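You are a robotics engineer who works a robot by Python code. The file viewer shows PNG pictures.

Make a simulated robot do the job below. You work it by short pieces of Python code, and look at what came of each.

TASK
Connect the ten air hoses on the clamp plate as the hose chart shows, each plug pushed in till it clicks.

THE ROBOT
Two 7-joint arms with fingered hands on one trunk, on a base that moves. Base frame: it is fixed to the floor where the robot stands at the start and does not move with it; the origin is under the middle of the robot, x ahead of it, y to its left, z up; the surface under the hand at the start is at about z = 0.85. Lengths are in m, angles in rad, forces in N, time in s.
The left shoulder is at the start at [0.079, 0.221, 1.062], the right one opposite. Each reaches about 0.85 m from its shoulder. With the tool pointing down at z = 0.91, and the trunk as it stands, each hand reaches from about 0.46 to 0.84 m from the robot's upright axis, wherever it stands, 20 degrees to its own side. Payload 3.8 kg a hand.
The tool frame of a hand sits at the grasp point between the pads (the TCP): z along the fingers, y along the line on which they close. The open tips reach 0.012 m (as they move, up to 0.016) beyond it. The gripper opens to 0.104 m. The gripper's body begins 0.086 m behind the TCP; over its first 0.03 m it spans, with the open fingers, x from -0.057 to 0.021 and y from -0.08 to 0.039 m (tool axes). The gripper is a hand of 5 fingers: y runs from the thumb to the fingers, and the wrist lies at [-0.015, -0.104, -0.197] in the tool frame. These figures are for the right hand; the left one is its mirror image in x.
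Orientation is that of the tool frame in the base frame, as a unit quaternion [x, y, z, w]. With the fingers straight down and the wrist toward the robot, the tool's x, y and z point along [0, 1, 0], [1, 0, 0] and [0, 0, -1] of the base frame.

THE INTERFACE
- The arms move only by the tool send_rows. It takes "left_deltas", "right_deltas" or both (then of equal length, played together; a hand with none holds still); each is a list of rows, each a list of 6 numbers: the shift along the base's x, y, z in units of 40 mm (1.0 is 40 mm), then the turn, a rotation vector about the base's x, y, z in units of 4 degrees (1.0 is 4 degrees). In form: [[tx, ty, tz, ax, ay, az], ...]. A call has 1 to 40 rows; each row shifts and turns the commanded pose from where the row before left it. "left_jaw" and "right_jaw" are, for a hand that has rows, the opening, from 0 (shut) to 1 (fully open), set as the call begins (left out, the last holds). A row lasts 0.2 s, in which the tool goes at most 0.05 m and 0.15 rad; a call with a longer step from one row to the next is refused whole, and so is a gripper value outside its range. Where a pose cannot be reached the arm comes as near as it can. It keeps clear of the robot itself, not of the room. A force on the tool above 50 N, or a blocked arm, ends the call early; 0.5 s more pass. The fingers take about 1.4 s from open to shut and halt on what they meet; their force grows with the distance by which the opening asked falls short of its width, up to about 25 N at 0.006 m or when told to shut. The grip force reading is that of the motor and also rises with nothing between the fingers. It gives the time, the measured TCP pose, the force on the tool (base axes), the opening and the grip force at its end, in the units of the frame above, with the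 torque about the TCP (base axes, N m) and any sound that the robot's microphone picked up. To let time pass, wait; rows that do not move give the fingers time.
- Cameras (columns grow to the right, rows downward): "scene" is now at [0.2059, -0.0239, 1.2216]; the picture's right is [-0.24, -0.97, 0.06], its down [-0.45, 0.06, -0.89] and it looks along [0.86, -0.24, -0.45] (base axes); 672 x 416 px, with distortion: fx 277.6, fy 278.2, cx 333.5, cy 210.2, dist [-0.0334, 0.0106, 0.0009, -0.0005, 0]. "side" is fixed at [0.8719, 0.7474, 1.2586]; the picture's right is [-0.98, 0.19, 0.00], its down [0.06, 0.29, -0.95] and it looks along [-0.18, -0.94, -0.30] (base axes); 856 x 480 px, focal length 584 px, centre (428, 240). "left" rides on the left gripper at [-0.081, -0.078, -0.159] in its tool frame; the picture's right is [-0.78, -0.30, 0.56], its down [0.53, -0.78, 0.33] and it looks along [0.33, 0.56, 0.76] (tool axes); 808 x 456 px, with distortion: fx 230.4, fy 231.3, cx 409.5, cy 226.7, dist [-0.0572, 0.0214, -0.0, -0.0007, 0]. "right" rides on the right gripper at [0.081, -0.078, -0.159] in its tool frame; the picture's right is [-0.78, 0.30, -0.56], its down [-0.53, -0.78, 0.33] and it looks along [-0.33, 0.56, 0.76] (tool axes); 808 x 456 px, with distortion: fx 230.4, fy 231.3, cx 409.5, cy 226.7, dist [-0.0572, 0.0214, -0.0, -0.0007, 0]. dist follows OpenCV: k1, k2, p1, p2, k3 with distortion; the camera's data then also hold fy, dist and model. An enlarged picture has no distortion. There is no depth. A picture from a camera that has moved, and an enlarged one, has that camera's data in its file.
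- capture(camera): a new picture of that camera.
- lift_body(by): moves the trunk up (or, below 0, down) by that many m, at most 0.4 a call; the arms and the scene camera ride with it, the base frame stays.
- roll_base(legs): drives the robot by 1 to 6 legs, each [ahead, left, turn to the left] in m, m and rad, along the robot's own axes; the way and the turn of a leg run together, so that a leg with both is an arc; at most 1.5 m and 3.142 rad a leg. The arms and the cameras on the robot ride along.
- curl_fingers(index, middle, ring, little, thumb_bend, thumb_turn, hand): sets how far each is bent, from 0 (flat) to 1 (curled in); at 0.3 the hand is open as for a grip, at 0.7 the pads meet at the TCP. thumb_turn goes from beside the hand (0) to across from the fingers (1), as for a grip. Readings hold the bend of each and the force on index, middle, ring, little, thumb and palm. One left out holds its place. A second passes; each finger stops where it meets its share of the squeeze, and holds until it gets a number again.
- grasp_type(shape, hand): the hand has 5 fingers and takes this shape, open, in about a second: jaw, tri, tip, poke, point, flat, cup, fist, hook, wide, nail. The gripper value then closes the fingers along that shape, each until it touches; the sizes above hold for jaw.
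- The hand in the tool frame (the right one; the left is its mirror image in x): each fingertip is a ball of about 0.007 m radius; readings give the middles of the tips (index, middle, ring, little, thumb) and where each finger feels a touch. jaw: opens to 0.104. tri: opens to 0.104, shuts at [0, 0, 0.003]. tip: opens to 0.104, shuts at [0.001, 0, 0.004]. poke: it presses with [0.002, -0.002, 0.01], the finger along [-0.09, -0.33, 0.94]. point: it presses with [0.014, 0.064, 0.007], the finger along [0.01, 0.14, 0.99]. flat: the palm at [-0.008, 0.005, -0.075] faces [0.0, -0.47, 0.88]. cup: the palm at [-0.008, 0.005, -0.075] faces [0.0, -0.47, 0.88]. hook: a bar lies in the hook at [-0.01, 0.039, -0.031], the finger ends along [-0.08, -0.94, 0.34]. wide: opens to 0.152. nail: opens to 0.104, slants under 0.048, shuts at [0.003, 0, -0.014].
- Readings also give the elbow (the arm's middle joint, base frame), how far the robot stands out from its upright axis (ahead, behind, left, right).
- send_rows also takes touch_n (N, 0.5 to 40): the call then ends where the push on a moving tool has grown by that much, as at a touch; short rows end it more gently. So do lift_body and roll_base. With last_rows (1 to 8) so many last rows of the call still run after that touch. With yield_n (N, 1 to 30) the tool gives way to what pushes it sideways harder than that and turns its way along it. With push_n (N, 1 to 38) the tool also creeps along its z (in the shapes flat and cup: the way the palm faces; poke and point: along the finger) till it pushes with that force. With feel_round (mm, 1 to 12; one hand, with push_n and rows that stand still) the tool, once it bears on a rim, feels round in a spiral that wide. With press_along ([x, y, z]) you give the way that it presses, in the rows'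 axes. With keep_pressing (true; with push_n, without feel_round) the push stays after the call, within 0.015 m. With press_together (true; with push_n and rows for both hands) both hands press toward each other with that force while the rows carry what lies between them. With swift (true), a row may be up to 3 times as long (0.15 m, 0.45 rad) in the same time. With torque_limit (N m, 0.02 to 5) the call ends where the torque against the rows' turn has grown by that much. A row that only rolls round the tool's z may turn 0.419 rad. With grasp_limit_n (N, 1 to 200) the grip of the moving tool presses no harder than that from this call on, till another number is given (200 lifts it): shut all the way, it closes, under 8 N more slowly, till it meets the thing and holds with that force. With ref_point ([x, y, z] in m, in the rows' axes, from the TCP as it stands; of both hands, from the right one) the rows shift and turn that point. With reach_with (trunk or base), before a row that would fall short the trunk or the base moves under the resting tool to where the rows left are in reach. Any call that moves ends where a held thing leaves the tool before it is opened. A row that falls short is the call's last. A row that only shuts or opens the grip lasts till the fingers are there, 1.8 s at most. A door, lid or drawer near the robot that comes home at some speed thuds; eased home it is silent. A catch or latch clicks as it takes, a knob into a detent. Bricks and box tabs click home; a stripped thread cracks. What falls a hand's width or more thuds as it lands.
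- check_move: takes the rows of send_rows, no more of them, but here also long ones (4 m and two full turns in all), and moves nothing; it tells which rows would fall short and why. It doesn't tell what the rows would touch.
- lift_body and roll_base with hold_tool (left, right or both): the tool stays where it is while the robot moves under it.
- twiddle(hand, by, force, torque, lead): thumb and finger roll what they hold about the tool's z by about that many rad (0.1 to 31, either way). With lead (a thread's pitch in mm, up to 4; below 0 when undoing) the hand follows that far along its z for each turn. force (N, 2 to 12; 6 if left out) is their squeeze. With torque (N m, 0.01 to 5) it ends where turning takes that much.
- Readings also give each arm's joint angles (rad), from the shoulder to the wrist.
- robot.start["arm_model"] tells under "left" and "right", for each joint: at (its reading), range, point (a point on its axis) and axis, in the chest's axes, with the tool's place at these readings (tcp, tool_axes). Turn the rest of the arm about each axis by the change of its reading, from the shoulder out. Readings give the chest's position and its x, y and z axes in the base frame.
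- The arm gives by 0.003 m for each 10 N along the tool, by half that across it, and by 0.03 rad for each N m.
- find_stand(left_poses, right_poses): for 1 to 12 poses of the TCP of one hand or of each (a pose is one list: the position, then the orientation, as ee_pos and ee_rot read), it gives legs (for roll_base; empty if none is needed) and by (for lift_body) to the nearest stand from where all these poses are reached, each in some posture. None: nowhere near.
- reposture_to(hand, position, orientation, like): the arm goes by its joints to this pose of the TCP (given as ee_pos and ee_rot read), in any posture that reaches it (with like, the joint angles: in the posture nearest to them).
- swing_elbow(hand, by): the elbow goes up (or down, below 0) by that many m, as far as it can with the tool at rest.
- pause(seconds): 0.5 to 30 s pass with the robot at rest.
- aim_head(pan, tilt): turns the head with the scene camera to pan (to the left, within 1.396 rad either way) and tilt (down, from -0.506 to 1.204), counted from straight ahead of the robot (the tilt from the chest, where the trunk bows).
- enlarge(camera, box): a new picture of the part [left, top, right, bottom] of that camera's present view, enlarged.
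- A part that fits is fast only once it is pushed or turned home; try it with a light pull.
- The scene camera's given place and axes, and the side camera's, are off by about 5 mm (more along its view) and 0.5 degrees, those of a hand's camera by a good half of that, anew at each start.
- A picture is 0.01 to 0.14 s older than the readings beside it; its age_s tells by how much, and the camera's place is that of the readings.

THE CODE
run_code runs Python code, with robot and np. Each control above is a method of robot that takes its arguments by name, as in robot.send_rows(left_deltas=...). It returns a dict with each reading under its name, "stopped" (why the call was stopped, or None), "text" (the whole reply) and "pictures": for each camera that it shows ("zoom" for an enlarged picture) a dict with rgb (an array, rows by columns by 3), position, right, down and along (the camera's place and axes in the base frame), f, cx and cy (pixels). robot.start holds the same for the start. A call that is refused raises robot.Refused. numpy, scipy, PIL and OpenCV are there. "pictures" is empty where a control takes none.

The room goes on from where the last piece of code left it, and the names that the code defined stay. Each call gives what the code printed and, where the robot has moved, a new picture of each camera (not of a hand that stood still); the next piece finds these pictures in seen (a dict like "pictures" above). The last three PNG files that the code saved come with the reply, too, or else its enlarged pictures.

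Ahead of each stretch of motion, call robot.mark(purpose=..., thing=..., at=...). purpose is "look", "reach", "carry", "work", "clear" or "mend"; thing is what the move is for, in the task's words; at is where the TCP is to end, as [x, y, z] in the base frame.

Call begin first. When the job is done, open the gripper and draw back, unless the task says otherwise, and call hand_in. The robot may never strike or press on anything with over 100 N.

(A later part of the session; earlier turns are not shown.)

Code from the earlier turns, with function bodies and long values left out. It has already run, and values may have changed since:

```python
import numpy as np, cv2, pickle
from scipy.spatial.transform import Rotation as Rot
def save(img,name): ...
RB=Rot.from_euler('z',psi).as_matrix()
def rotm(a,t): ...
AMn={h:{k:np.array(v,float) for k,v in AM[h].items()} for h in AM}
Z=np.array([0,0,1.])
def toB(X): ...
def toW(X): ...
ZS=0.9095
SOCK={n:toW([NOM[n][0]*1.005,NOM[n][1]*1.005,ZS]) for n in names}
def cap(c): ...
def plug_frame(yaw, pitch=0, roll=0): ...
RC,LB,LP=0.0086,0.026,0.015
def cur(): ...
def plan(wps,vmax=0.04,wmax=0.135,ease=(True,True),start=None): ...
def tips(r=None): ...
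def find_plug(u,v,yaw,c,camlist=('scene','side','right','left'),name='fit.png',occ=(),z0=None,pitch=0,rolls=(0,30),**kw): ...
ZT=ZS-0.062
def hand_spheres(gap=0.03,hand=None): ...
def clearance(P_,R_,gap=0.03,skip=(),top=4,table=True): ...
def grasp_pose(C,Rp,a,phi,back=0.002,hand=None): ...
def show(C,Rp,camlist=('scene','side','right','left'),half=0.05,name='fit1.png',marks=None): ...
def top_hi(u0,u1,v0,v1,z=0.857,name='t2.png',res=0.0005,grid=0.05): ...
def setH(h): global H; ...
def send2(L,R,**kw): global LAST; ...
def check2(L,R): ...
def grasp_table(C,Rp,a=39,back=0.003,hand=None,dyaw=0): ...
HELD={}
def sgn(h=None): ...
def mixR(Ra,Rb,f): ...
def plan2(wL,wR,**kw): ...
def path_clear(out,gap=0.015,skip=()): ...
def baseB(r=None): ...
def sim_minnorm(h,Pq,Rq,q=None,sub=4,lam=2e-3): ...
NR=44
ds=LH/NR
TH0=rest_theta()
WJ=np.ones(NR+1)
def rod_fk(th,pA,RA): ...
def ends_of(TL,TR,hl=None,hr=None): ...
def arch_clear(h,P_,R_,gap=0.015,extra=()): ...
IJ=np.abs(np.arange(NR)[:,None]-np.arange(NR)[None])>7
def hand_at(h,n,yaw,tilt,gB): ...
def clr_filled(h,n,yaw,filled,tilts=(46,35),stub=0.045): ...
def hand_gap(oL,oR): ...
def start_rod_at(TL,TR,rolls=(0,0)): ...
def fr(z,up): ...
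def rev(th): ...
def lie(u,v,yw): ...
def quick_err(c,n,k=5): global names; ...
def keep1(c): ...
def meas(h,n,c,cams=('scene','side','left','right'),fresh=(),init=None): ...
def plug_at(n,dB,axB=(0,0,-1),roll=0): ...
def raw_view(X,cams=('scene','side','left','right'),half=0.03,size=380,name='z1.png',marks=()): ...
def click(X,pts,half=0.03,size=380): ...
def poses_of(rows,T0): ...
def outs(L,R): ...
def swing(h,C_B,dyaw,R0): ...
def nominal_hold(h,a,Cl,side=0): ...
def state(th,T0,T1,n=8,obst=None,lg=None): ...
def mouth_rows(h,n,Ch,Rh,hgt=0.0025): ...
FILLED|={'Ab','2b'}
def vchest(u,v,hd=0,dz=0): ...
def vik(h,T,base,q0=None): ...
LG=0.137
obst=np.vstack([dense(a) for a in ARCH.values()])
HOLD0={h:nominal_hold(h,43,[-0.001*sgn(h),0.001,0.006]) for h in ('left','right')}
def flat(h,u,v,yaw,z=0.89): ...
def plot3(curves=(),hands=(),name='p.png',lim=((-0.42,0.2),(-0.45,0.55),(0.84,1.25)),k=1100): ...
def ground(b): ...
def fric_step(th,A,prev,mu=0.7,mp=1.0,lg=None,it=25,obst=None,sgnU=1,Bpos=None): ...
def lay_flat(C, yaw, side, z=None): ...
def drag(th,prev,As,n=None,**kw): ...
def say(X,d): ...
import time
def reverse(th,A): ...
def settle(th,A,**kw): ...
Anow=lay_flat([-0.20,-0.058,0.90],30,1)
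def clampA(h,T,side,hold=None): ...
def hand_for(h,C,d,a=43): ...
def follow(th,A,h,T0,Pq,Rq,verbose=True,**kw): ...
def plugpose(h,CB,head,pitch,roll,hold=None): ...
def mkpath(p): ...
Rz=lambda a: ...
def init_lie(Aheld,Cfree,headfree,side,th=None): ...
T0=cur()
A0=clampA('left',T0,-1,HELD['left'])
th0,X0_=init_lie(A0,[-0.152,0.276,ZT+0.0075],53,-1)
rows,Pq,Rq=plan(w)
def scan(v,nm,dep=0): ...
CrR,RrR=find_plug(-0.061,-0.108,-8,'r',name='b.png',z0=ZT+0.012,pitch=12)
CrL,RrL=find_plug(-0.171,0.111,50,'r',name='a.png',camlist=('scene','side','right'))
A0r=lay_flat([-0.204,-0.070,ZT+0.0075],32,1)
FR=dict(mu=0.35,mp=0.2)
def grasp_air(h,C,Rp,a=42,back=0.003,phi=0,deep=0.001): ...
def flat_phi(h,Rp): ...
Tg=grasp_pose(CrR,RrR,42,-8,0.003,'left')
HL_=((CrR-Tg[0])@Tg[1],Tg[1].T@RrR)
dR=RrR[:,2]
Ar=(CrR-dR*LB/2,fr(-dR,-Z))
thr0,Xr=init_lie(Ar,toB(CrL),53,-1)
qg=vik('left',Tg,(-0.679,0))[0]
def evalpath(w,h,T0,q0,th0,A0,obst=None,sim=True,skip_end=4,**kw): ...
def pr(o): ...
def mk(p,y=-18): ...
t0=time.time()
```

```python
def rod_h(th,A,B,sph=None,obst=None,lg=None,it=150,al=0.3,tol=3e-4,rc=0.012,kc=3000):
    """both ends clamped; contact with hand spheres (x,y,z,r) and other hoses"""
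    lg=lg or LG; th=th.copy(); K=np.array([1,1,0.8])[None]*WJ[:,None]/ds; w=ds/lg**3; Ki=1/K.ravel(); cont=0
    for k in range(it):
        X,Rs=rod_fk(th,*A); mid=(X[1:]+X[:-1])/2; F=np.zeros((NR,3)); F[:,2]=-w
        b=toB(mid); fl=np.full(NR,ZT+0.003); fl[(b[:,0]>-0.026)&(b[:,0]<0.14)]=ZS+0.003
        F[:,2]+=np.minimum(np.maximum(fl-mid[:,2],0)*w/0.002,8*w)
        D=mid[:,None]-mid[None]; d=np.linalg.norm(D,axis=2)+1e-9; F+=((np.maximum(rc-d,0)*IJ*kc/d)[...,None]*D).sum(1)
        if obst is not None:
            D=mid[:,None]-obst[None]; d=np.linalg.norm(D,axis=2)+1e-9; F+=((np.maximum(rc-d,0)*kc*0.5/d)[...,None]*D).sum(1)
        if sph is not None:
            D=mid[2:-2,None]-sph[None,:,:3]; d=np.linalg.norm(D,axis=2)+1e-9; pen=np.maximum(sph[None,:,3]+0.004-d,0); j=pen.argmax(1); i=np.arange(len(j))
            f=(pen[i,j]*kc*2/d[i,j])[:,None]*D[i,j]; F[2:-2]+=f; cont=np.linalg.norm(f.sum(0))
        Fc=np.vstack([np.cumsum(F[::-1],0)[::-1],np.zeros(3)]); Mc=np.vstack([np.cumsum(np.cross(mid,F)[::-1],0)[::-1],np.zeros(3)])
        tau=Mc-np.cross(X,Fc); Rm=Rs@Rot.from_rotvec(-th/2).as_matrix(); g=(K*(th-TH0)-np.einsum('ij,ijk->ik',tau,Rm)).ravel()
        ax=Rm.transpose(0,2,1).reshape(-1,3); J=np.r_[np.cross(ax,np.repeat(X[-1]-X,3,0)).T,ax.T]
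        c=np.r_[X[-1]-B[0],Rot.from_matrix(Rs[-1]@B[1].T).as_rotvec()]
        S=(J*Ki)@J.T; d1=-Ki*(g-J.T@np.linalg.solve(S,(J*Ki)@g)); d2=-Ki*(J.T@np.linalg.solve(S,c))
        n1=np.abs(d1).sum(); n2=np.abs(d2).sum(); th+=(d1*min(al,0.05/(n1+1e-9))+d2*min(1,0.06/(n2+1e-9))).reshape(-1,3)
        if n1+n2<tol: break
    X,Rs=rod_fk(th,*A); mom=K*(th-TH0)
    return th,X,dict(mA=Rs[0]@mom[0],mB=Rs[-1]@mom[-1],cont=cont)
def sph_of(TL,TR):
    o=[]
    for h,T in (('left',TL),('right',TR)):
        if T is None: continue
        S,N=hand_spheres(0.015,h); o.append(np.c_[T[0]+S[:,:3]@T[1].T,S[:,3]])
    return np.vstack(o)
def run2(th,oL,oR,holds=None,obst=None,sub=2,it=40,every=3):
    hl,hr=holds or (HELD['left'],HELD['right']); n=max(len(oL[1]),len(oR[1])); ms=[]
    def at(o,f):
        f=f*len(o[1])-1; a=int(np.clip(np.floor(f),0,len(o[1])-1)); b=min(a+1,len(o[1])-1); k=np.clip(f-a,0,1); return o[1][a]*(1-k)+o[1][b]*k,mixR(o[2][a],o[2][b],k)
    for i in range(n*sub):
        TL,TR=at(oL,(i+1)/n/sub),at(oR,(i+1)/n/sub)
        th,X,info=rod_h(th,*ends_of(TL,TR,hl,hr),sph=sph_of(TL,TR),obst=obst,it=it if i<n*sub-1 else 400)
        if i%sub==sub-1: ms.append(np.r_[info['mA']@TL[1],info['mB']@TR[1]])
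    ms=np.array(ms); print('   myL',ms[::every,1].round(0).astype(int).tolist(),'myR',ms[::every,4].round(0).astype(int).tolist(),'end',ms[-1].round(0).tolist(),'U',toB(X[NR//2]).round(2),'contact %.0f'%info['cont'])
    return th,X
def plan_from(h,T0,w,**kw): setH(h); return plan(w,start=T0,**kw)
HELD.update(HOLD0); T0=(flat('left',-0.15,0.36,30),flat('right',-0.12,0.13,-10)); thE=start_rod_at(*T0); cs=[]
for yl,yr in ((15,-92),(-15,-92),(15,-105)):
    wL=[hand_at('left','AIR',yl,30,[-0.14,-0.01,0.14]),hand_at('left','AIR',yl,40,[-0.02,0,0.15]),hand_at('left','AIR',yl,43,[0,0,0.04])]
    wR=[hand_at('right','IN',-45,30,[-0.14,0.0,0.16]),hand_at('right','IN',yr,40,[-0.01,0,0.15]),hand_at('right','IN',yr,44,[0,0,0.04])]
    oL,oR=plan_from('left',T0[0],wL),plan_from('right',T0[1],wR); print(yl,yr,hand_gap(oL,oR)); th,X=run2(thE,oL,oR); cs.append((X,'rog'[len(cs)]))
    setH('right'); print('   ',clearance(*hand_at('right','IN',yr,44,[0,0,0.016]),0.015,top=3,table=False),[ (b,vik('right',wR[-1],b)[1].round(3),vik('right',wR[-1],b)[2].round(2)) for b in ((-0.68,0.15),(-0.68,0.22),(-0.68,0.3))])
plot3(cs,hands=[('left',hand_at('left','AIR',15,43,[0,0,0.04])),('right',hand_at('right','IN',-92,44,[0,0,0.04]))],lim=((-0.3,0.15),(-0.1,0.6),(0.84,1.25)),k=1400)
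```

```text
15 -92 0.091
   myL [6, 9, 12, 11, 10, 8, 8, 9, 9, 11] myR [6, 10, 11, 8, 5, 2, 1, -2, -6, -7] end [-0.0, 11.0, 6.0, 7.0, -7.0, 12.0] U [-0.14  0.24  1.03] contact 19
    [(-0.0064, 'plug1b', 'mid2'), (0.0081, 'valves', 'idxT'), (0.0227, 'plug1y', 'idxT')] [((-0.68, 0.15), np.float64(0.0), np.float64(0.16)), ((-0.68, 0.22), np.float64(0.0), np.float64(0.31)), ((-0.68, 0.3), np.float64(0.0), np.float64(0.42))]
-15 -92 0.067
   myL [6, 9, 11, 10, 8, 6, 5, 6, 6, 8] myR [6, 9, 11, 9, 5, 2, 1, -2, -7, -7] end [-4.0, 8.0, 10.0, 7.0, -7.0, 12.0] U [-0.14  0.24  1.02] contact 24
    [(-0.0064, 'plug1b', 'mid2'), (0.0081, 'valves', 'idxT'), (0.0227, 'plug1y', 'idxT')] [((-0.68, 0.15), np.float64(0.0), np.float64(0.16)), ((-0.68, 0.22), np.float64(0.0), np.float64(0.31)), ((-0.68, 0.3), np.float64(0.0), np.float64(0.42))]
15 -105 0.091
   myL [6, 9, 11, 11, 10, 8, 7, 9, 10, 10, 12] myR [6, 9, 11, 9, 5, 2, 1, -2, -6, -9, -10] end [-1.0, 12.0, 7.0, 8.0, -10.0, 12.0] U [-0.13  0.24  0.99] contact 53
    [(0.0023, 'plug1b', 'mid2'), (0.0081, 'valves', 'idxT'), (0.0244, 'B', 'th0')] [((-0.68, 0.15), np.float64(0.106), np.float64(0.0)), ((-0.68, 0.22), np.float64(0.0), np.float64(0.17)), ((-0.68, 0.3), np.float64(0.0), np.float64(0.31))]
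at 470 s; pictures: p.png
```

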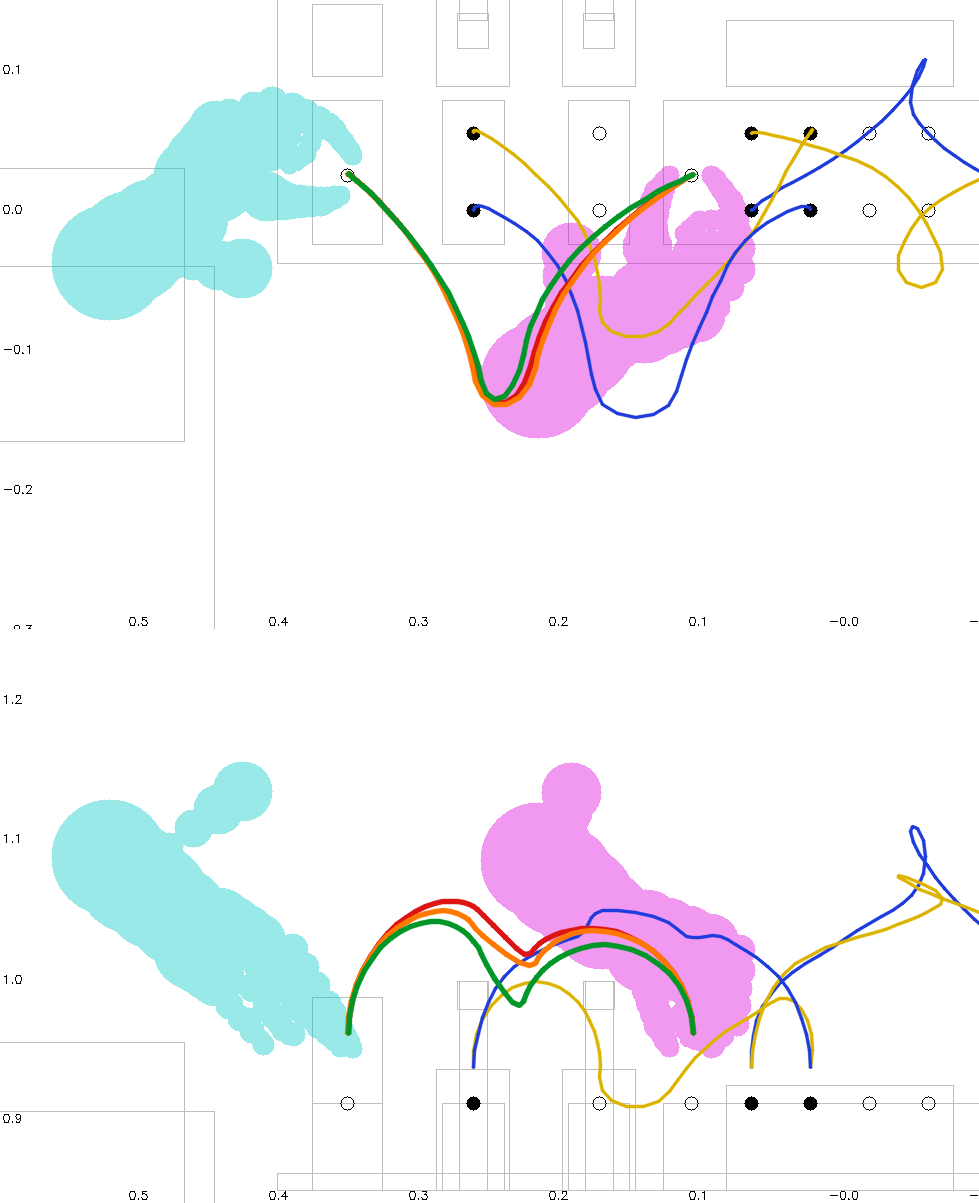

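```python
save(cap('scene')['rgb'],'s.png'); save(cap('side')['rgb'],'sd.png'); top_hi(-0.40,0.10,-0.45,0.20,res=0.0007)
```

```text
at 470 s; pictures: s.png, sd.png, t2.png
```

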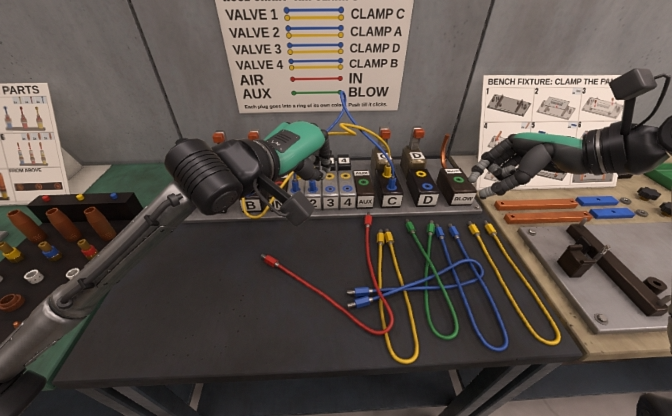

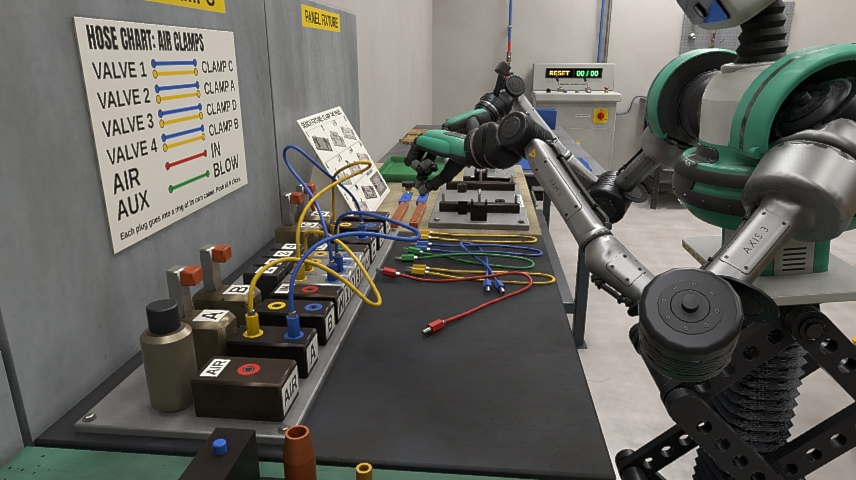

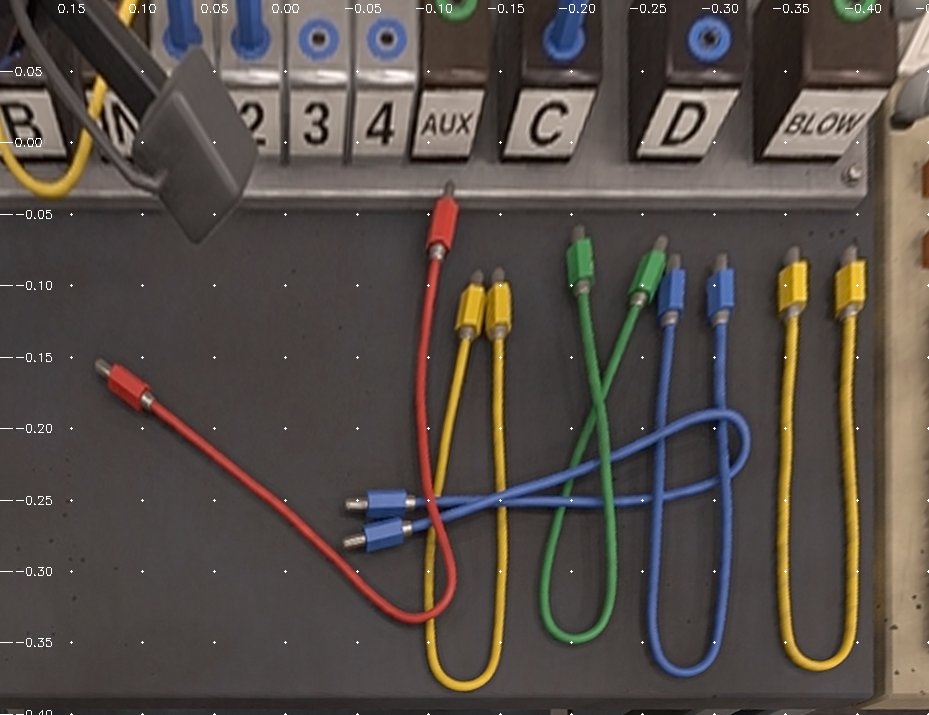

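```python
setH('left'); CrL,RrL=find_plug(-0.1718,0.1086,53,'r',name='a.png',camlist=('scene','side','left'))
setH('right'); CrR,RrR=find_plug(-0.0659,-0.1084,-10.7,'r',name='b.png',camlist=('scene','side','right','left'),z0=0.8614,pitch=-7)
b=baseB()
for dy in (0,-10,-20):
    T=grasp_table(CrL,RrL,a=41,back=0.002,hand='left',dyaw=dy); print('L',dy,vik('left',T,tuple(b)))
print([x for x in flat_phi('right',RrR) if x[0]%5==0]); print([x for x in flat_phi('left',RrL) if x[0]%10==0])
for ph in (0,10):
    setH('right'); T=grasp_pose(CrR,RrR,46,ph,0.002,'right'); print('R',ph,vik('right',T,tuple(b)),clearance(*T,0.024))
```

```text
plug [-0.1719  0.1088  0.8568] yaw 53.4 pitch 0.1 roll -7.1 [74, 50] [-0. -0.  0. -0.] 0.36
plug [-0.0659 -0.1084  0.8614] yaw -10.7 pitch 6.8 roll -20.2 [67, 63, 72, 84] [-0.2  0.   0.1 -0.1 -0.   0.2 -0.1 -0.2] 0.36
L 0 (array([ 0.5704,  0.4778, -0.9812,  2.0139, -0.2846, -1.4396,  0.0895]), np.float64(1.872183453271148e-16), np.float64(0.4993697089264866), array([-0.505 ,  0.3351,  0.9399]))
L -10 (array([ 0.5797,  0.6067, -0.9939,  2.084 , -0.168 , -1.281 ,  0.0353]), np.float64(2.9940699326263524e-16), np.float64(0.42926605801342266), array([-0.5109,  0.3688,  0.9558]))
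L -20 (array([ 0.5838,  0.7262, -0.989 ,  2.1288, -0.0439, -1.0997, -0.0478]), np.float64(3.599215427692223e-16), np.float64(0.3844369753633159), array([-0.5188,  0.398 ,  0.9736]))
[(-40, np.float64(-19.83589835087786)), (-35, np.float64(-14.835898350877862)), (-30, np.float64(-9.835898350877848)), (-25, np.float64(-4.835898350877862)), (-20, np.float64(0.16410164912213787)), (-15, np.float64(5.164101649122138)), (-10, np.float64(10.164101649122138)), (-5, np.float64(15.16410164912213)), (0, np.float64(20.16410164912213)), (5, np.float64(25.16410164912213)), (10, np.float64(-29.83589835087787)), (15, np.float64(-24.83589835087787)), (20, np.float64(-19.83589835087787)), (25, np.float64(-14.83589835087787)), (30, np.float64(-9.83589835087787)), (35, np.float64(-4.835898350877869)), (40, np.float64(0.16410164912213077))]
[(-40, np.float64(-12.9021226611504)), (-30, np.float64(-22.90212266115043)), (-20, np.float64(27.0978773388496)), (-10, np.float64(17.0978773388496)), (0, np.float64(7.097877338849571)), (10, np.float64(-2.9021226611504005)), (20, np.float64(-12.902122661150429)), (30, np.float64(-22.902122661150415)), (40, np.float64(27.097877338849585))]
R 0 (array([ 0.6216,  0.6395, -0.7232,  1.7539,  0.6503, -0.6868, -0.9365]), np.float64(2.0434681959546563e-16), np.float64(0.7593899014676815), array([-0.495 , -0.378 ,  0.9714])) [(0.0046, 'table', 'idxT'), (0.0137, 'table', 'th1'), (0.0184, 'plate', 'idxT'), (0.0314, 'valves', 'idxT')]
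R 10 (array([ 0.5409,  0.6548, -0.6519,  1.7308,  0.8557, -0.5152, -1.0731]), np.float64(3.349069715902163e-16), np.float64(0.7824819858262877), array([-0.512 , -0.3831,  0.9645])) [(0.0017, 'table', 'thT'), (0.0089, 'table', 'th1'), (0.0191, 'plate', 'idxT'), (0.0318, 'valves', 'idxT')]
at 470 s; pictures: a.png, b.png
```

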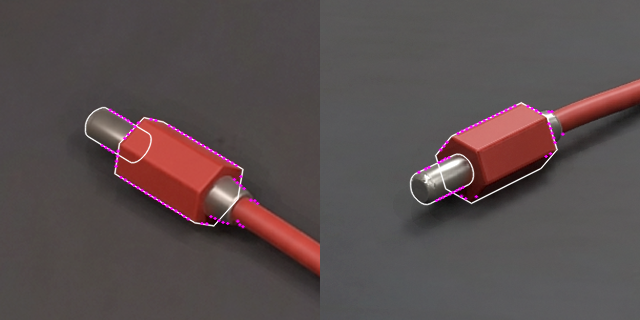

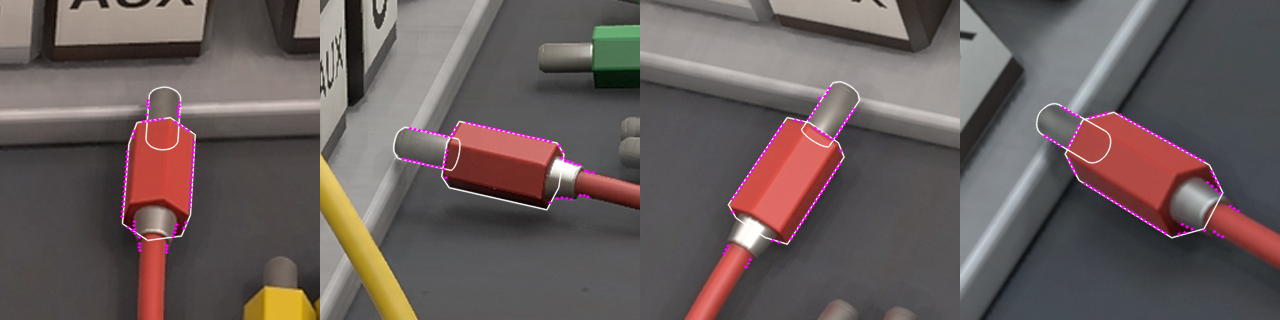

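```python
HELD['left']=HOLD0['left']; HELD['right']=HOLD0['right']
gL=grasp_table(CrL,RrL,a=41,back=0.002,hand='left'); gR=grasp_pose(CrR,RrR,42,10,0.002,'right')
setH('right'); print(clearance(*gR,0.024))
up=lambda T,dz,du=0,dv=0:(T[0]+RB@np.array([du,dv,dz]),T[1])
def hand_pt(h,B,yaw,tilt):
    P_,R_=hand_at(h,'IN',yaw,tilt,[0,0,0]); return P_-SOCK['IN']+toW(B),R_
th0=start_rod_at(up(gL,0.003),up(gR,0.003))
cL=hand_pt('left',[-0.25,0.09,1.04],-20,35); cR=hand_pt('right',[-0.25,-0.15,1.07],-40,30)
w1L=[up(gL,0.02,-0.003),(toW([-0.225,0.10,0.94]),None),cL]; w1R=[up(gR,0.025,-0.005),(toW([-0.15,-0.125,0.97]),None),cR]
oL=plan_from('left',gL,w1L); oR=plan_from('right',gR,w1R); print(len(oL[0]),len(oR[0]))
obst0=obst
th1,X1=run2(th0,oL,oR,obst=obst,every=1)
for h,o,g in (('left',oL,gL),('right',oR,gR)):
    q0=vik(h,g,tuple(baseB()))[0]; Q=sim_minnorm(h,o[1],o[2],q=q0); print(h,Q[::3].round(2),min(arch_clear(h,P_,R_) for P_,R_ in zip(o[1],o[2])))
plot3([(X1,'r')],[('left',cL),('right',cR)],lim=((-0.5,0.2),(-0.45,0.55),(0.84,1.35)),k=800)
```

```text
[(0.0017, 'table', 'thT'), (0.0047, 'table', 'camE'), (0.019, 'plate', 'idxT'), (0.0318, 'valves', 'idxT')]
15 20
   myL [4, 4, 5, 6, 8, 9, 10, 11, 11, 11, 10, 9, 8, 7, 6, 5, 5, 4, 4, 5] myR [2, 3, 4, 5, 5, 6, 6, 7, 7, 6, 5, 4, 3, 2, 2, 2, 2, 2, 3, 3] end [-3.0, 5.0, 9.0, 6.0, 3.0, 12.0] U [-0.41 -0.02  1.18] contact 0
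left [[ 0.59  0.48 -0.97  2.05 -0.26 -1.48  0.06]
 [ 0.51  0.44 -0.79  2.18 -0.15 -1.57  0.24]
 [ 0.42  0.37 -0.6   2.32 -0.04 -1.67  0.43]
 [ 0.37  0.24 -0.41  2.41  0.06 -1.76  0.61]
 [ 0.37  0.07 -0.25  2.49  0.12 -1.87  0.8 ]] (0.054, 'Ab', 'litE')
right [[ 0.51  0.67 -0.63  1.79  0.75 -0.49 -1.01]
 [ 0.35  0.5  -0.41  1.94  0.48 -0.68 -0.66]
 [ 0.23  0.29 -0.26  2.13  0.23 -0.91 -0.34]
 [ 0.18  0.08 -0.2   2.29  0.02 -1.16 -0.08]
 [ 0.21 -0.11 -0.18  2.4  -0.18 -1.43  0.15]
 [ 0.3  -0.29 -0.18  2.48 -0.38 -1.71  0.35]
 [ 0.44 -0.4  -0.15  2.51 -0.56 -1.98  0.5 ]] (0.085, '1y', 'litE')
at 470 s; pictures: p.png
```

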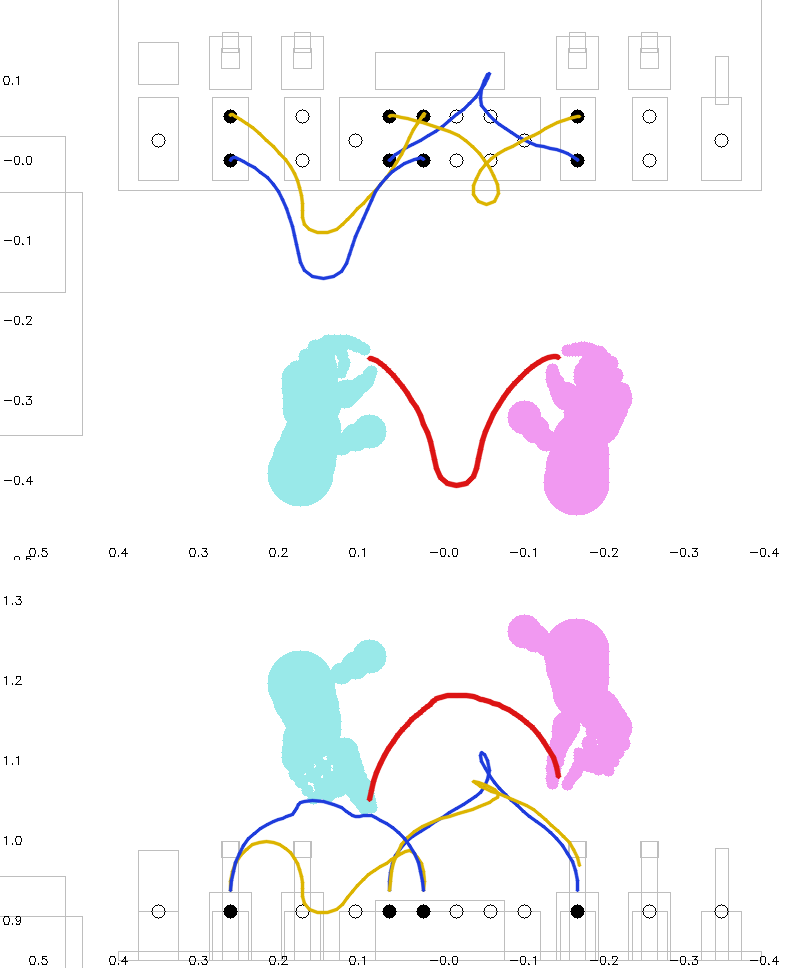

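```python
gR=grasp_pose(CrR,RrR,46,10,0.002,'right')
cL=hand_pt('left',[-0.22,0.10,1.06],-20,35); cR=hand_pt('right',[-0.19,-0.135,1.10],-40,30)
def ride(T,b0,b1):
    Q=rotm(Z,np.radians(b1[2]-b0[2])); o0=toW([b0[0],b0[1],0]); o1=toW([b1[0],b1[1],0]); return o1+Q@(T[0]-o0),Q@T[1]
w1L=[up(gL,0.02,-0.003),(toW([-0.215,0.10,0.94]),None),cL]; w1R=[up(gR,0.025,-0.005),(toW([-0.13,-0.125,0.98]),None),cR]
oL=plan_from('left',gL,w1L); oR=plan_from('right',gR,w1R)
th1,X1=run2(th0,oL,oR,obst=obst,every=1)
b0=baseB(); qs={}
for h,o,g in (('left',oL,gL),('right',oR,gR)):
    q0=vik(h,g,tuple(b0))[0]; Q=sim_minnorm(h,o[1],o[2],q=q0); qs[h]=Q[-1]; print(h,Q[-1].round(2),min(arch_clear(h,P_,R_) for P_,R_ in zip(o[1],o[2])))
def vsim(h,o,base,q):
    out=[]
    for P_,R_ in zip(o[1],o[2]):
        q,err,mg,el=vik(h,(P_,R_),base,q); out.append(np.r_[q,err,el])
    return np.array(out)
for b1 in [(-0.68,0.27,5),(-0.68,0.31,0),(-0.66,0.27,10)]:
    sL,sR=ride(cL,b0,b1),ride(cR,b0,b1); print(b1,toB(sL[0]),toB(sR[0]))
    wL=[hand_at('left','AIR',-15,40,[-0.03,0,0.14]),hand_at('left','AIR',-15,43,[0,0,0.04])]
    wR=[hand_at('right','IN',-105,40,[-0.015,0,0.16]),hand_at('right','IN',-107,44,[0,0,0.04])]
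    o2L=plan_from('left',sL,wL); o2R=plan_from('right',sR,wR)
    for h,o in (('left',o2L),('right',o2R)):
        A=vsim(h,o,b1,qs[h]); print(h,A[[len(A)//2,-1]].round(2),min(arch_clear(h,P_,R_) for P_,R_ in zip(o[1],o[2])))
    print('gap',hand_gap(o2L,o2R))
```

```text
myL [3, 4, 5, 7, 8, 9, 10, 11, 11, 10, 10, 9, 8, 7, 6, 6, 5, 5, 5, 5] myR [3, 4, 5, 6, 6, 7, 7, 8, 7, 6, 5, 4, 3, 2, 1, 1, 1, 1, 2, 2] end [-3.0, 5.0, 8.0, 7.0, 2.0, 12.0] U [-0.36 -0.03  1.21] contact 0
left [ 0.51 -0.01 -0.14  2.4   0.17 -1.94  0.84] (0.037, 'Ab', 'mid2')
right [ 0.69 -0.32 -0.11  2.28 -0.48 -2.01  0.66] (0.075, '1y', 'mid2')
(-0.68, 0.27, 5) [-0.2311  0.4067  1.0627] [-0.1829  0.1711  1.1029]
left [[ 1.34  0.6  -1.03  1.6   0.92 -1.08  1.36  0.   -0.43  0.66  1.1 ]
 [ 1.18  0.39 -0.97  1.16  0.96 -0.77  1.04  0.   -0.41  0.6   1.06]] (0.077, 'Ab', 'thT')
right [[ 1.53  0.53 -1.21  1.53  0.47 -1.96  2.4   0.   -0.35 -0.05  1.15]
 [ 1.02 -0.08 -0.39  0.99 -0.72 -1.76  2.36  0.   -0.38  0.11  1.02]] (-0.025, 'Ab', 'wristT')
gap 0.071
(-0.68, 0.31, 0) [-0.2209  0.407   1.0627] [-0.1934  0.1681  1.1029]
left [[ 1.33  0.58 -1.01  1.54  0.9  -1.06  1.36  0.   -0.39  0.67  1.1 ]
 [ 1.13  0.45 -0.93  1.27  0.83 -0.81  1.19  0.   -0.4   0.63  1.05]] (0.077, 'Ab', 'thT')
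right [[ 1.46  0.4  -1.09  1.38  0.32 -1.94  2.32  0.   -0.36 -0.    1.13]
 [ 1.07 -0.07 -0.48  0.93 -0.61 -1.71  2.37  0.   -0.39  0.12  1.03]] (-0.025, 'Ab', 'wristT')
gap 0.071
(-0.66, 0.27, 10) [-0.2247  0.4453  1.0627] [-0.1562  0.2148  1.1029]
left [[ 1.36  0.53 -1.08  1.62  0.91 -1.09  1.41  0.   -0.43  0.66  1.11]
 [ 1.21  0.32 -1.03  1.17  0.97 -0.76  1.05  0.   -0.41  0.61  1.06]] (0.077, 'Ab', 'thT')
right [[ 1.57  0.72 -1.27  1.72  0.58 -2.    2.49  0.   -0.32 -0.07  1.16]
 [ 0.84 -0.06 -0.23  1.26 -0.88 -1.8   2.23  0.   -0.37  0.12  0.98]] (-0.025, 'Ab', 'wristT')
gap 0.072
at 470 s; pictures: none, as the robot has not moved
```

```python
b1=(-0.67,0.27,7); sL,sR=ride(cL,b0,b1),ride(cR,b0,b1)
wL=[hand_at('left','AIR',-15,40,[-0.03,0,0.14]),hand_at('left','AIR',-15,43,[0,0,0.04])]
wR=[hand_at('right','IN',-100,40,[-0.015,0,0.16]),hand_at('right','IN',-107,44,[0,0,0.04])]
o2L=plan_from('left',sL,wL); o2R=plan_from('right',sR,wR)
th2,X2=run2(th1,o2L,o2R,obst=obst,every=1)
setH('right'); print([ (y,round(clr_filled('right','IN',y,FILLED)[0],4)) for y in range(-90,-141,-5)])
print(AMn['right']['range'])
plot3([(X2,'r')],[('left',wL[-1]),('right',wR[-1])],lim=((-0.35,0.2),(-0.15,0.6),(0.84,1.25)),k=1100)
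```

```text
myL [5, 5, 6, 6, 7, 7, 7, 7, 7, 6, 7, 8, 9, 8] myR [2, 1, -1, -2, -4, -5, -6, -7, -8, -9, -9, -9, -9, -9] end [-4.0, 8.0, 11.0, 8.0, -9.0, 12.0] U [-0.13  0.24  0.98] contact 61
[(-90, np.float64(-0.0049)), (-95, np.float64(-0.0034)), (-100, np.float64(-0.0012)), (-105, np.float64(0.0015)), (-110, np.float64(0.0034)), (-115, np.float64(0.0052)), (-120, np.float64(0.0071)), (-125, np.float64(0.0071)), (-130, np.float64(0.0071)), (-135, np.float64(0.0071)), (-140, np.float64(0.0071))]
[[-1.1519  2.9671]
 [-0.4014  2.5656]
 [-2.5656  2.5656]
 [ 0.0349  2.5133]
 [-2.8623  2.8623]
 [-2.0071  2.0071]
 [-3.002   3.002 ]]
at 470 s; pictures: p.png
```

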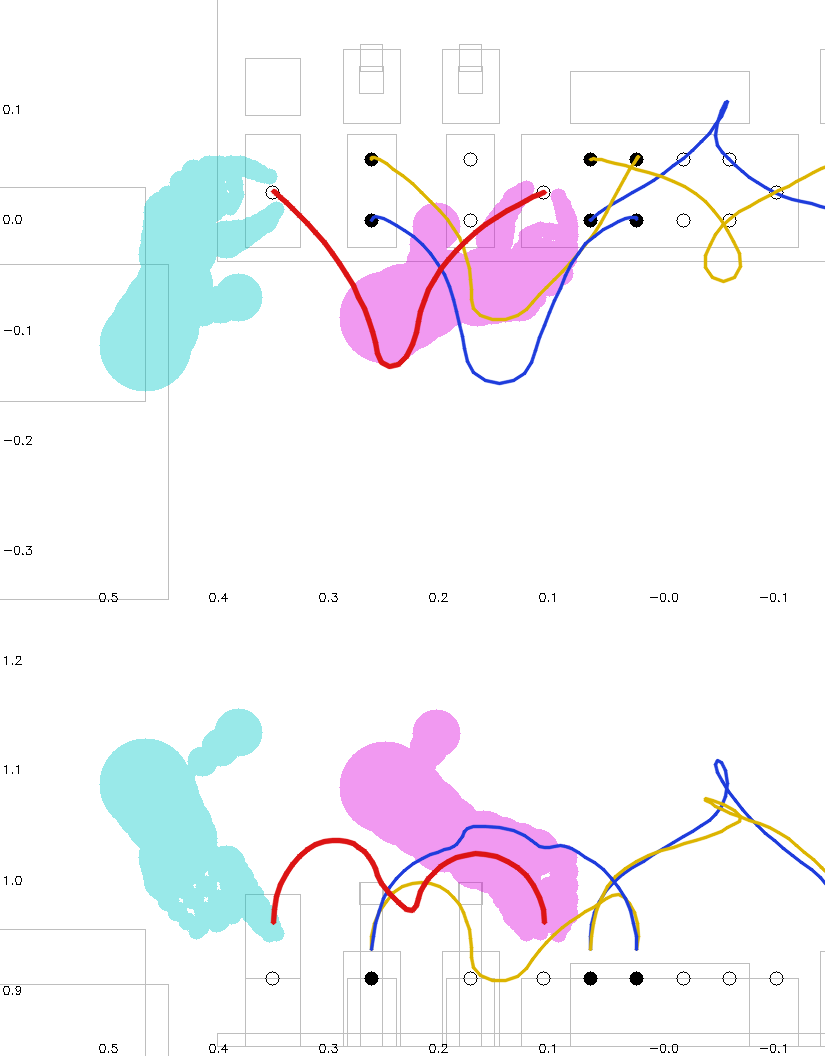

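```python
hL=up(gL,0.013); hR=up(gR,0.013)
wL=[(toW([-0.20,0.05,0.97]),None),up(gL,0.04,-0.008,-0.008),hL]; wR=[(toW([-0.11,-0.16,0.96]),None),up(gR,0.04,-0.008),hR]
L,R,out=plan2(wL,wR); check2(L,R); o=outs(L,R); path_clear(o,gap=0.024); print(hand_gap(*o))
for h,oo in zip(('left','right'),o):
    setH(h); Q=sim_minnorm(h,oo[1],oo[2]); print(h,Q[::3].round(2),Q[-1].round(2),min(arch_clear(h,P_,R_) for P_,R_ in zip(oo[1],oo[2])),[clearance(P_,R_,0.024,top=2) for P_,R_ in list(zip(oo[1],oo[2]))[-1:]])
plot3([],[('left',gL),('right',gR)],lim=((-0.45,0.2),(-0.45,0.45),(0.84,1.2)),k=900)
```

```text
17 rows: ['every row is in reach']
left [(0.1125, 'plate', 'idxT')]
right [(0.0235, 'plate', 'idxT')]
0.084
left [[ 0.83  0.57 -0.74  2.14  0.46 -0.98  0.41]
 [ 0.8   0.62 -0.8   2.25  0.34 -1.14  0.42]
 [ 0.79  0.64 -0.91  2.31  0.2  -1.32  0.39]
 [ 0.81  0.63 -1.02  2.27  0.07 -1.45  0.33]
 [ 0.83  0.59 -1.14  2.16 -0.05 -1.54  0.27]
 [ 0.82  0.58 -1.2   2.05 -0.12 -1.53  0.26]] [ 0.82  0.58 -1.2   2.04 -0.13 -1.51  0.27] (0.062, 'Ab', 'lit2') [[(0.0139, 'table', 'idxT'), (0.0236, 'table', 'th1')]]
right [[ 0.46  0.55  0.28  1.98  1.18 -1.61  0.45]
 [ 0.46  0.54  0.12  1.98  1.06 -1.43  0.15]
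 [ 0.46  0.52 -0.05  1.96  0.96 -1.24 -0.18]
 [ 0.45  0.52 -0.2   1.94  0.88 -1.05 -0.51]
 [ 0.46  0.53 -0.36  1.89  0.81 -0.86 -0.84]
 [ 0.47  0.56 -0.49  1.79  0.84 -0.66 -1.15]] [ 0.47  0.56 -0.5   1.76  0.86 -0.63 -1.18] (0.073, '1y', 'litE') [[(0.0147, 'table', 'thT'), (0.0219, 'table', 'th1')]]
at 470 s; pictures: scene, side, p.png
```

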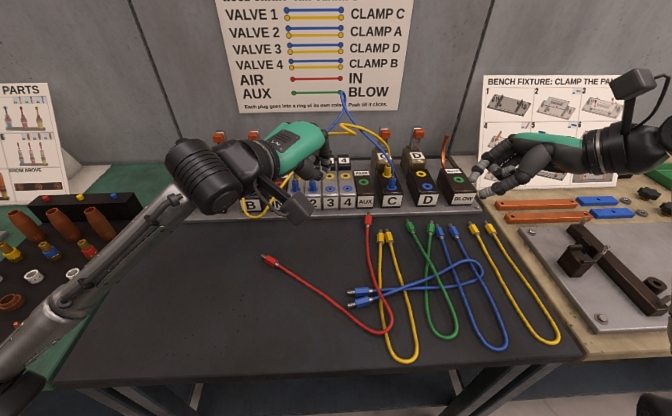

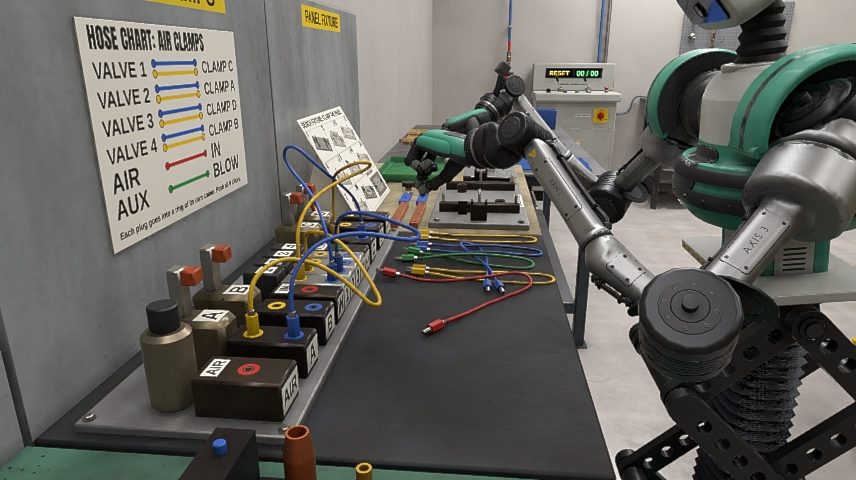

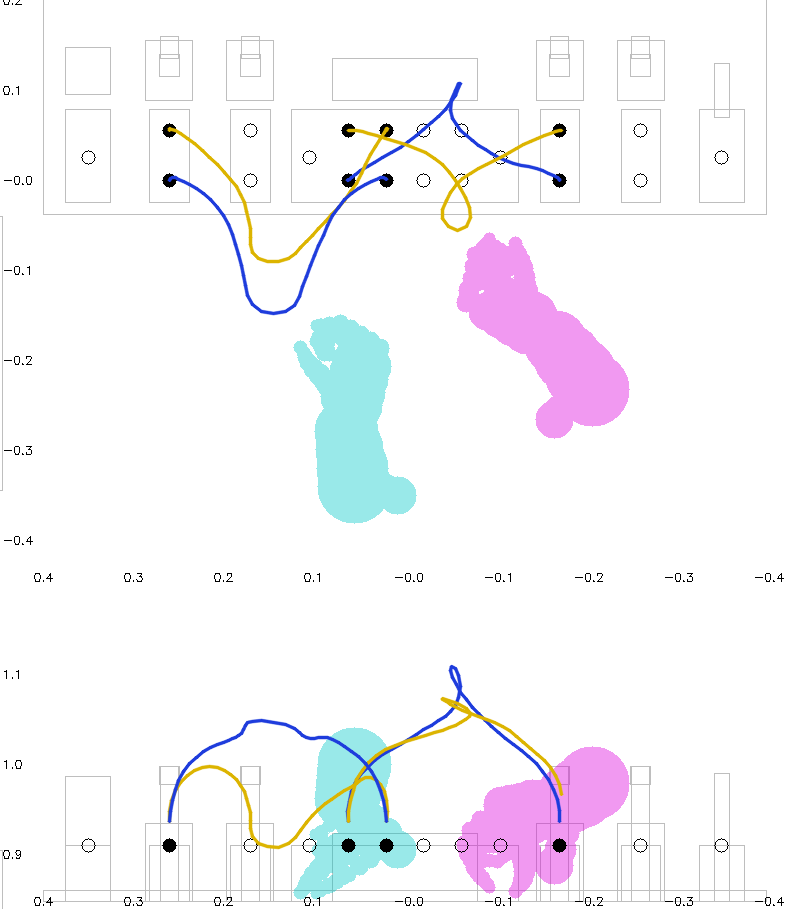

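```python
setH('right')
Cy1,Ry1=find_plug(-0.118,-0.130,-8,'y',name='a.png'); Cy2,Ry2=find_plug(-0.118,-0.148,0,'y',name='b.png')
def plug_pts(C,Rp): return np.array([np.r_[C+Rp[:,2]*s,0.0087 if s<0.012 else 0.004] for s in np.linspace(-0.011,0.026,14)])
def near_pts(h,T,P4,gap=0.024):
    S,N=hand_spheres(gap,h); X=T[0]+S[:,:3]@T[1].T; d=np.linalg.norm(X[:,None]-P4[None,:,:3],axis=2)-S[:,3:4]-P4[None,:,3]; i=np.unravel_index(d.argmin(),d.shape); return round(d.min(),4),N[i[0]]
PY=np.vstack([plug_pts(Cy1,Ry1),plug_pts(Cy2,Ry2)])
for a in (44,47,50):
    for ph in (0,5,10):
        T=grasp_pose(CrR,RrR,a,ph,0.002,'right'); S,N=hand_spheres(0.024,'right'); X=toB(T[0]+S[:,:3]@T[1].T)
        print(a,ph,near_pts('right',T,PY),'cam bottom over table %.3f'%(X[-1,2]-S[-1,3]-ZT),X[-1].round(3),clearance(*T,0.024,top=2))
```

```text
plug [-0.1197 -0.1297  0.8564] yaw -10.6 pitch -0.2 roll -0.6 [68, 79, 82, 96] [-0.2  0.1  0.   0.1 -0.1  0.4 -0.3 -0.3] 0.42
plug [-0.1183 -0.1491  0.8563] yaw 0.3 pitch -0.3 roll 0.2 [68, 51, 79, 96] [-0.1  0.1  0.1  0.  -0.   0.4 -0.3 -0.3] 0.49
44 0 (np.float64(0.0022), 'th1') cam bottom over table 0.027 [-0.268 -0.156  0.897] [(0.0046, 'table', 'idxT'), (0.0131, 'table', 'th1')]
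44 5 (np.float64(-0.0002), 'th1') cam bottom over table 0.019 [-0.268 -0.161  0.89 ] [(0.0034, 'table', 'thT'), (0.0107, 'table', 'th1')]
44 10 (np.float64(-0.0026), 'th1') cam bottom over table 0.011 [-0.268 -0.165  0.882] [(0.0017, 'table', 'thT'), (0.0082, 'table', 'th1')]
47 0 (np.float64(0.0032), 'th1') cam bottom over table 0.036 [-0.266 -0.156  0.907] [(0.0046, 'table', 'idxT'), (0.014, 'table', 'th1')]
47 5 (np.float64(0.0008), 'th1') cam bottom over table 0.029 [-0.266 -0.162  0.9  ] [(0.0034, 'table', 'thT'), (0.0116, 'table', 'th1')]
47 10 (np.float64(-0.0016), 'th1') cam bottom over table 0.021 [-0.266 -0.167  0.892] [(0.0017, 'table', 'thT'), (0.0092, 'table', 'th1')]
50 0 (np.float64(0.0042), 'th1') cam bottom over table 0.046 [-0.263 -0.157  0.917] [(0.0046, 'table', 'idxT'), (0.0149, 'table', 'th1')]
50 5 (np.float64(0.0018), 'th1') cam bottom over table 0.038 [-0.264 -0.163  0.909] [(0.0035, 'table', 'thT'), (0.0125, 'table', 'th1')]
50 10 (np.float64(-0.0006), 'th1') cam bottom over table 0.030 [-0.264 -0.169  0.901] [(0.0017, 'table', 'thT'), (0.01, 'table', 'th1')]
at 470 s; pictures: a.png, b.png
```

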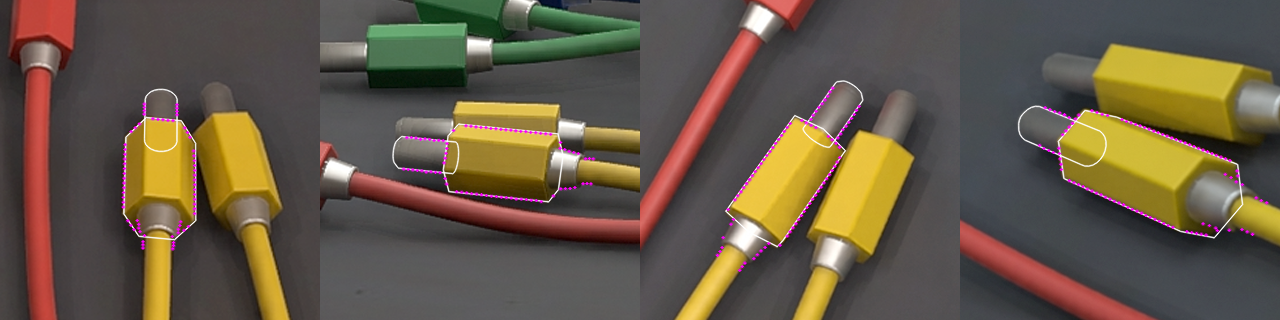

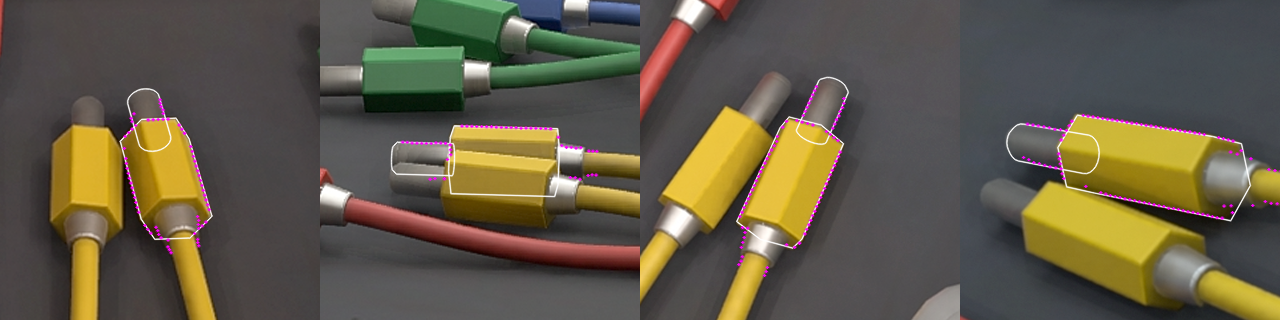

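```python
gR=grasp_pose(CrR,RrR,47,4,0.002,'right'); hL=up(gL,0.013); hR=up(gR,0.014)
wL=[(toW([-0.20,0.05,0.97]),None),up(gL,0.04,-0.008,-0.008),hL]; wR=[(toW([-0.11,-0.16,0.96]),None),up(gR,0.04,-0.008),hR]
L,R,out=plan2(wL,wR)
if check2(L,R):
    robot.mark(purpose='reach',thing='both plugs of the red AIR hose',at=[float(x) for x in gR[0]])
    send2(L+[[0]*6],R+[[0]*6],left_jaw=0.22,right_jaw=0.22)
    for h,T in (('left',hL),('right',hR)):
        setH(h); print(h,'err',toB(cur()[0])-toB(T[0]),toB(tips()).round(4).tolist())
    setH('left'); show(CrL,RrL,name='a.png'); setH('right'); show(CrR,RrR,name='b.png')
```

```text
18 rows: ['every row is in reach']
t 474.6 stop: None []
   L [-0.1765  0.1073  0.8712] F [-0.4  0.8 -0.1] gap 0.0211 ff [0.0, 0.0, 0.0, 0.0, 0.0, 0.0] q [ 0.81  0.59 -1.2   2.04 -0.13 -1.51  0.27] elb [-0.46  0.36  0.99]
   R [-0.0693 -0.1102  0.8785] F [-0.2  0.3  0. ] gap 0.0238 ff [0.0, 0.0, 0.0, 0.0, 0.0, 0.0] q [ 0.54  0.57 -0.56  1.77  0.75 -0.74 -1.08] elb [-0.51 -0.36  0.96]
left err [-0.0019  0.0021 -0.0018] [[-0.1611, 0.0984, 0.8687], [-0.191, 0.1214, 0.869]]
right err [ 0.001  -0.0024  0.0008] [[-0.0635, -0.0919, 0.8771], [-0.0704, -0.1284, 0.8757]]
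at 475 s; pictures: scene, right, left, side, a.png, b.png
```

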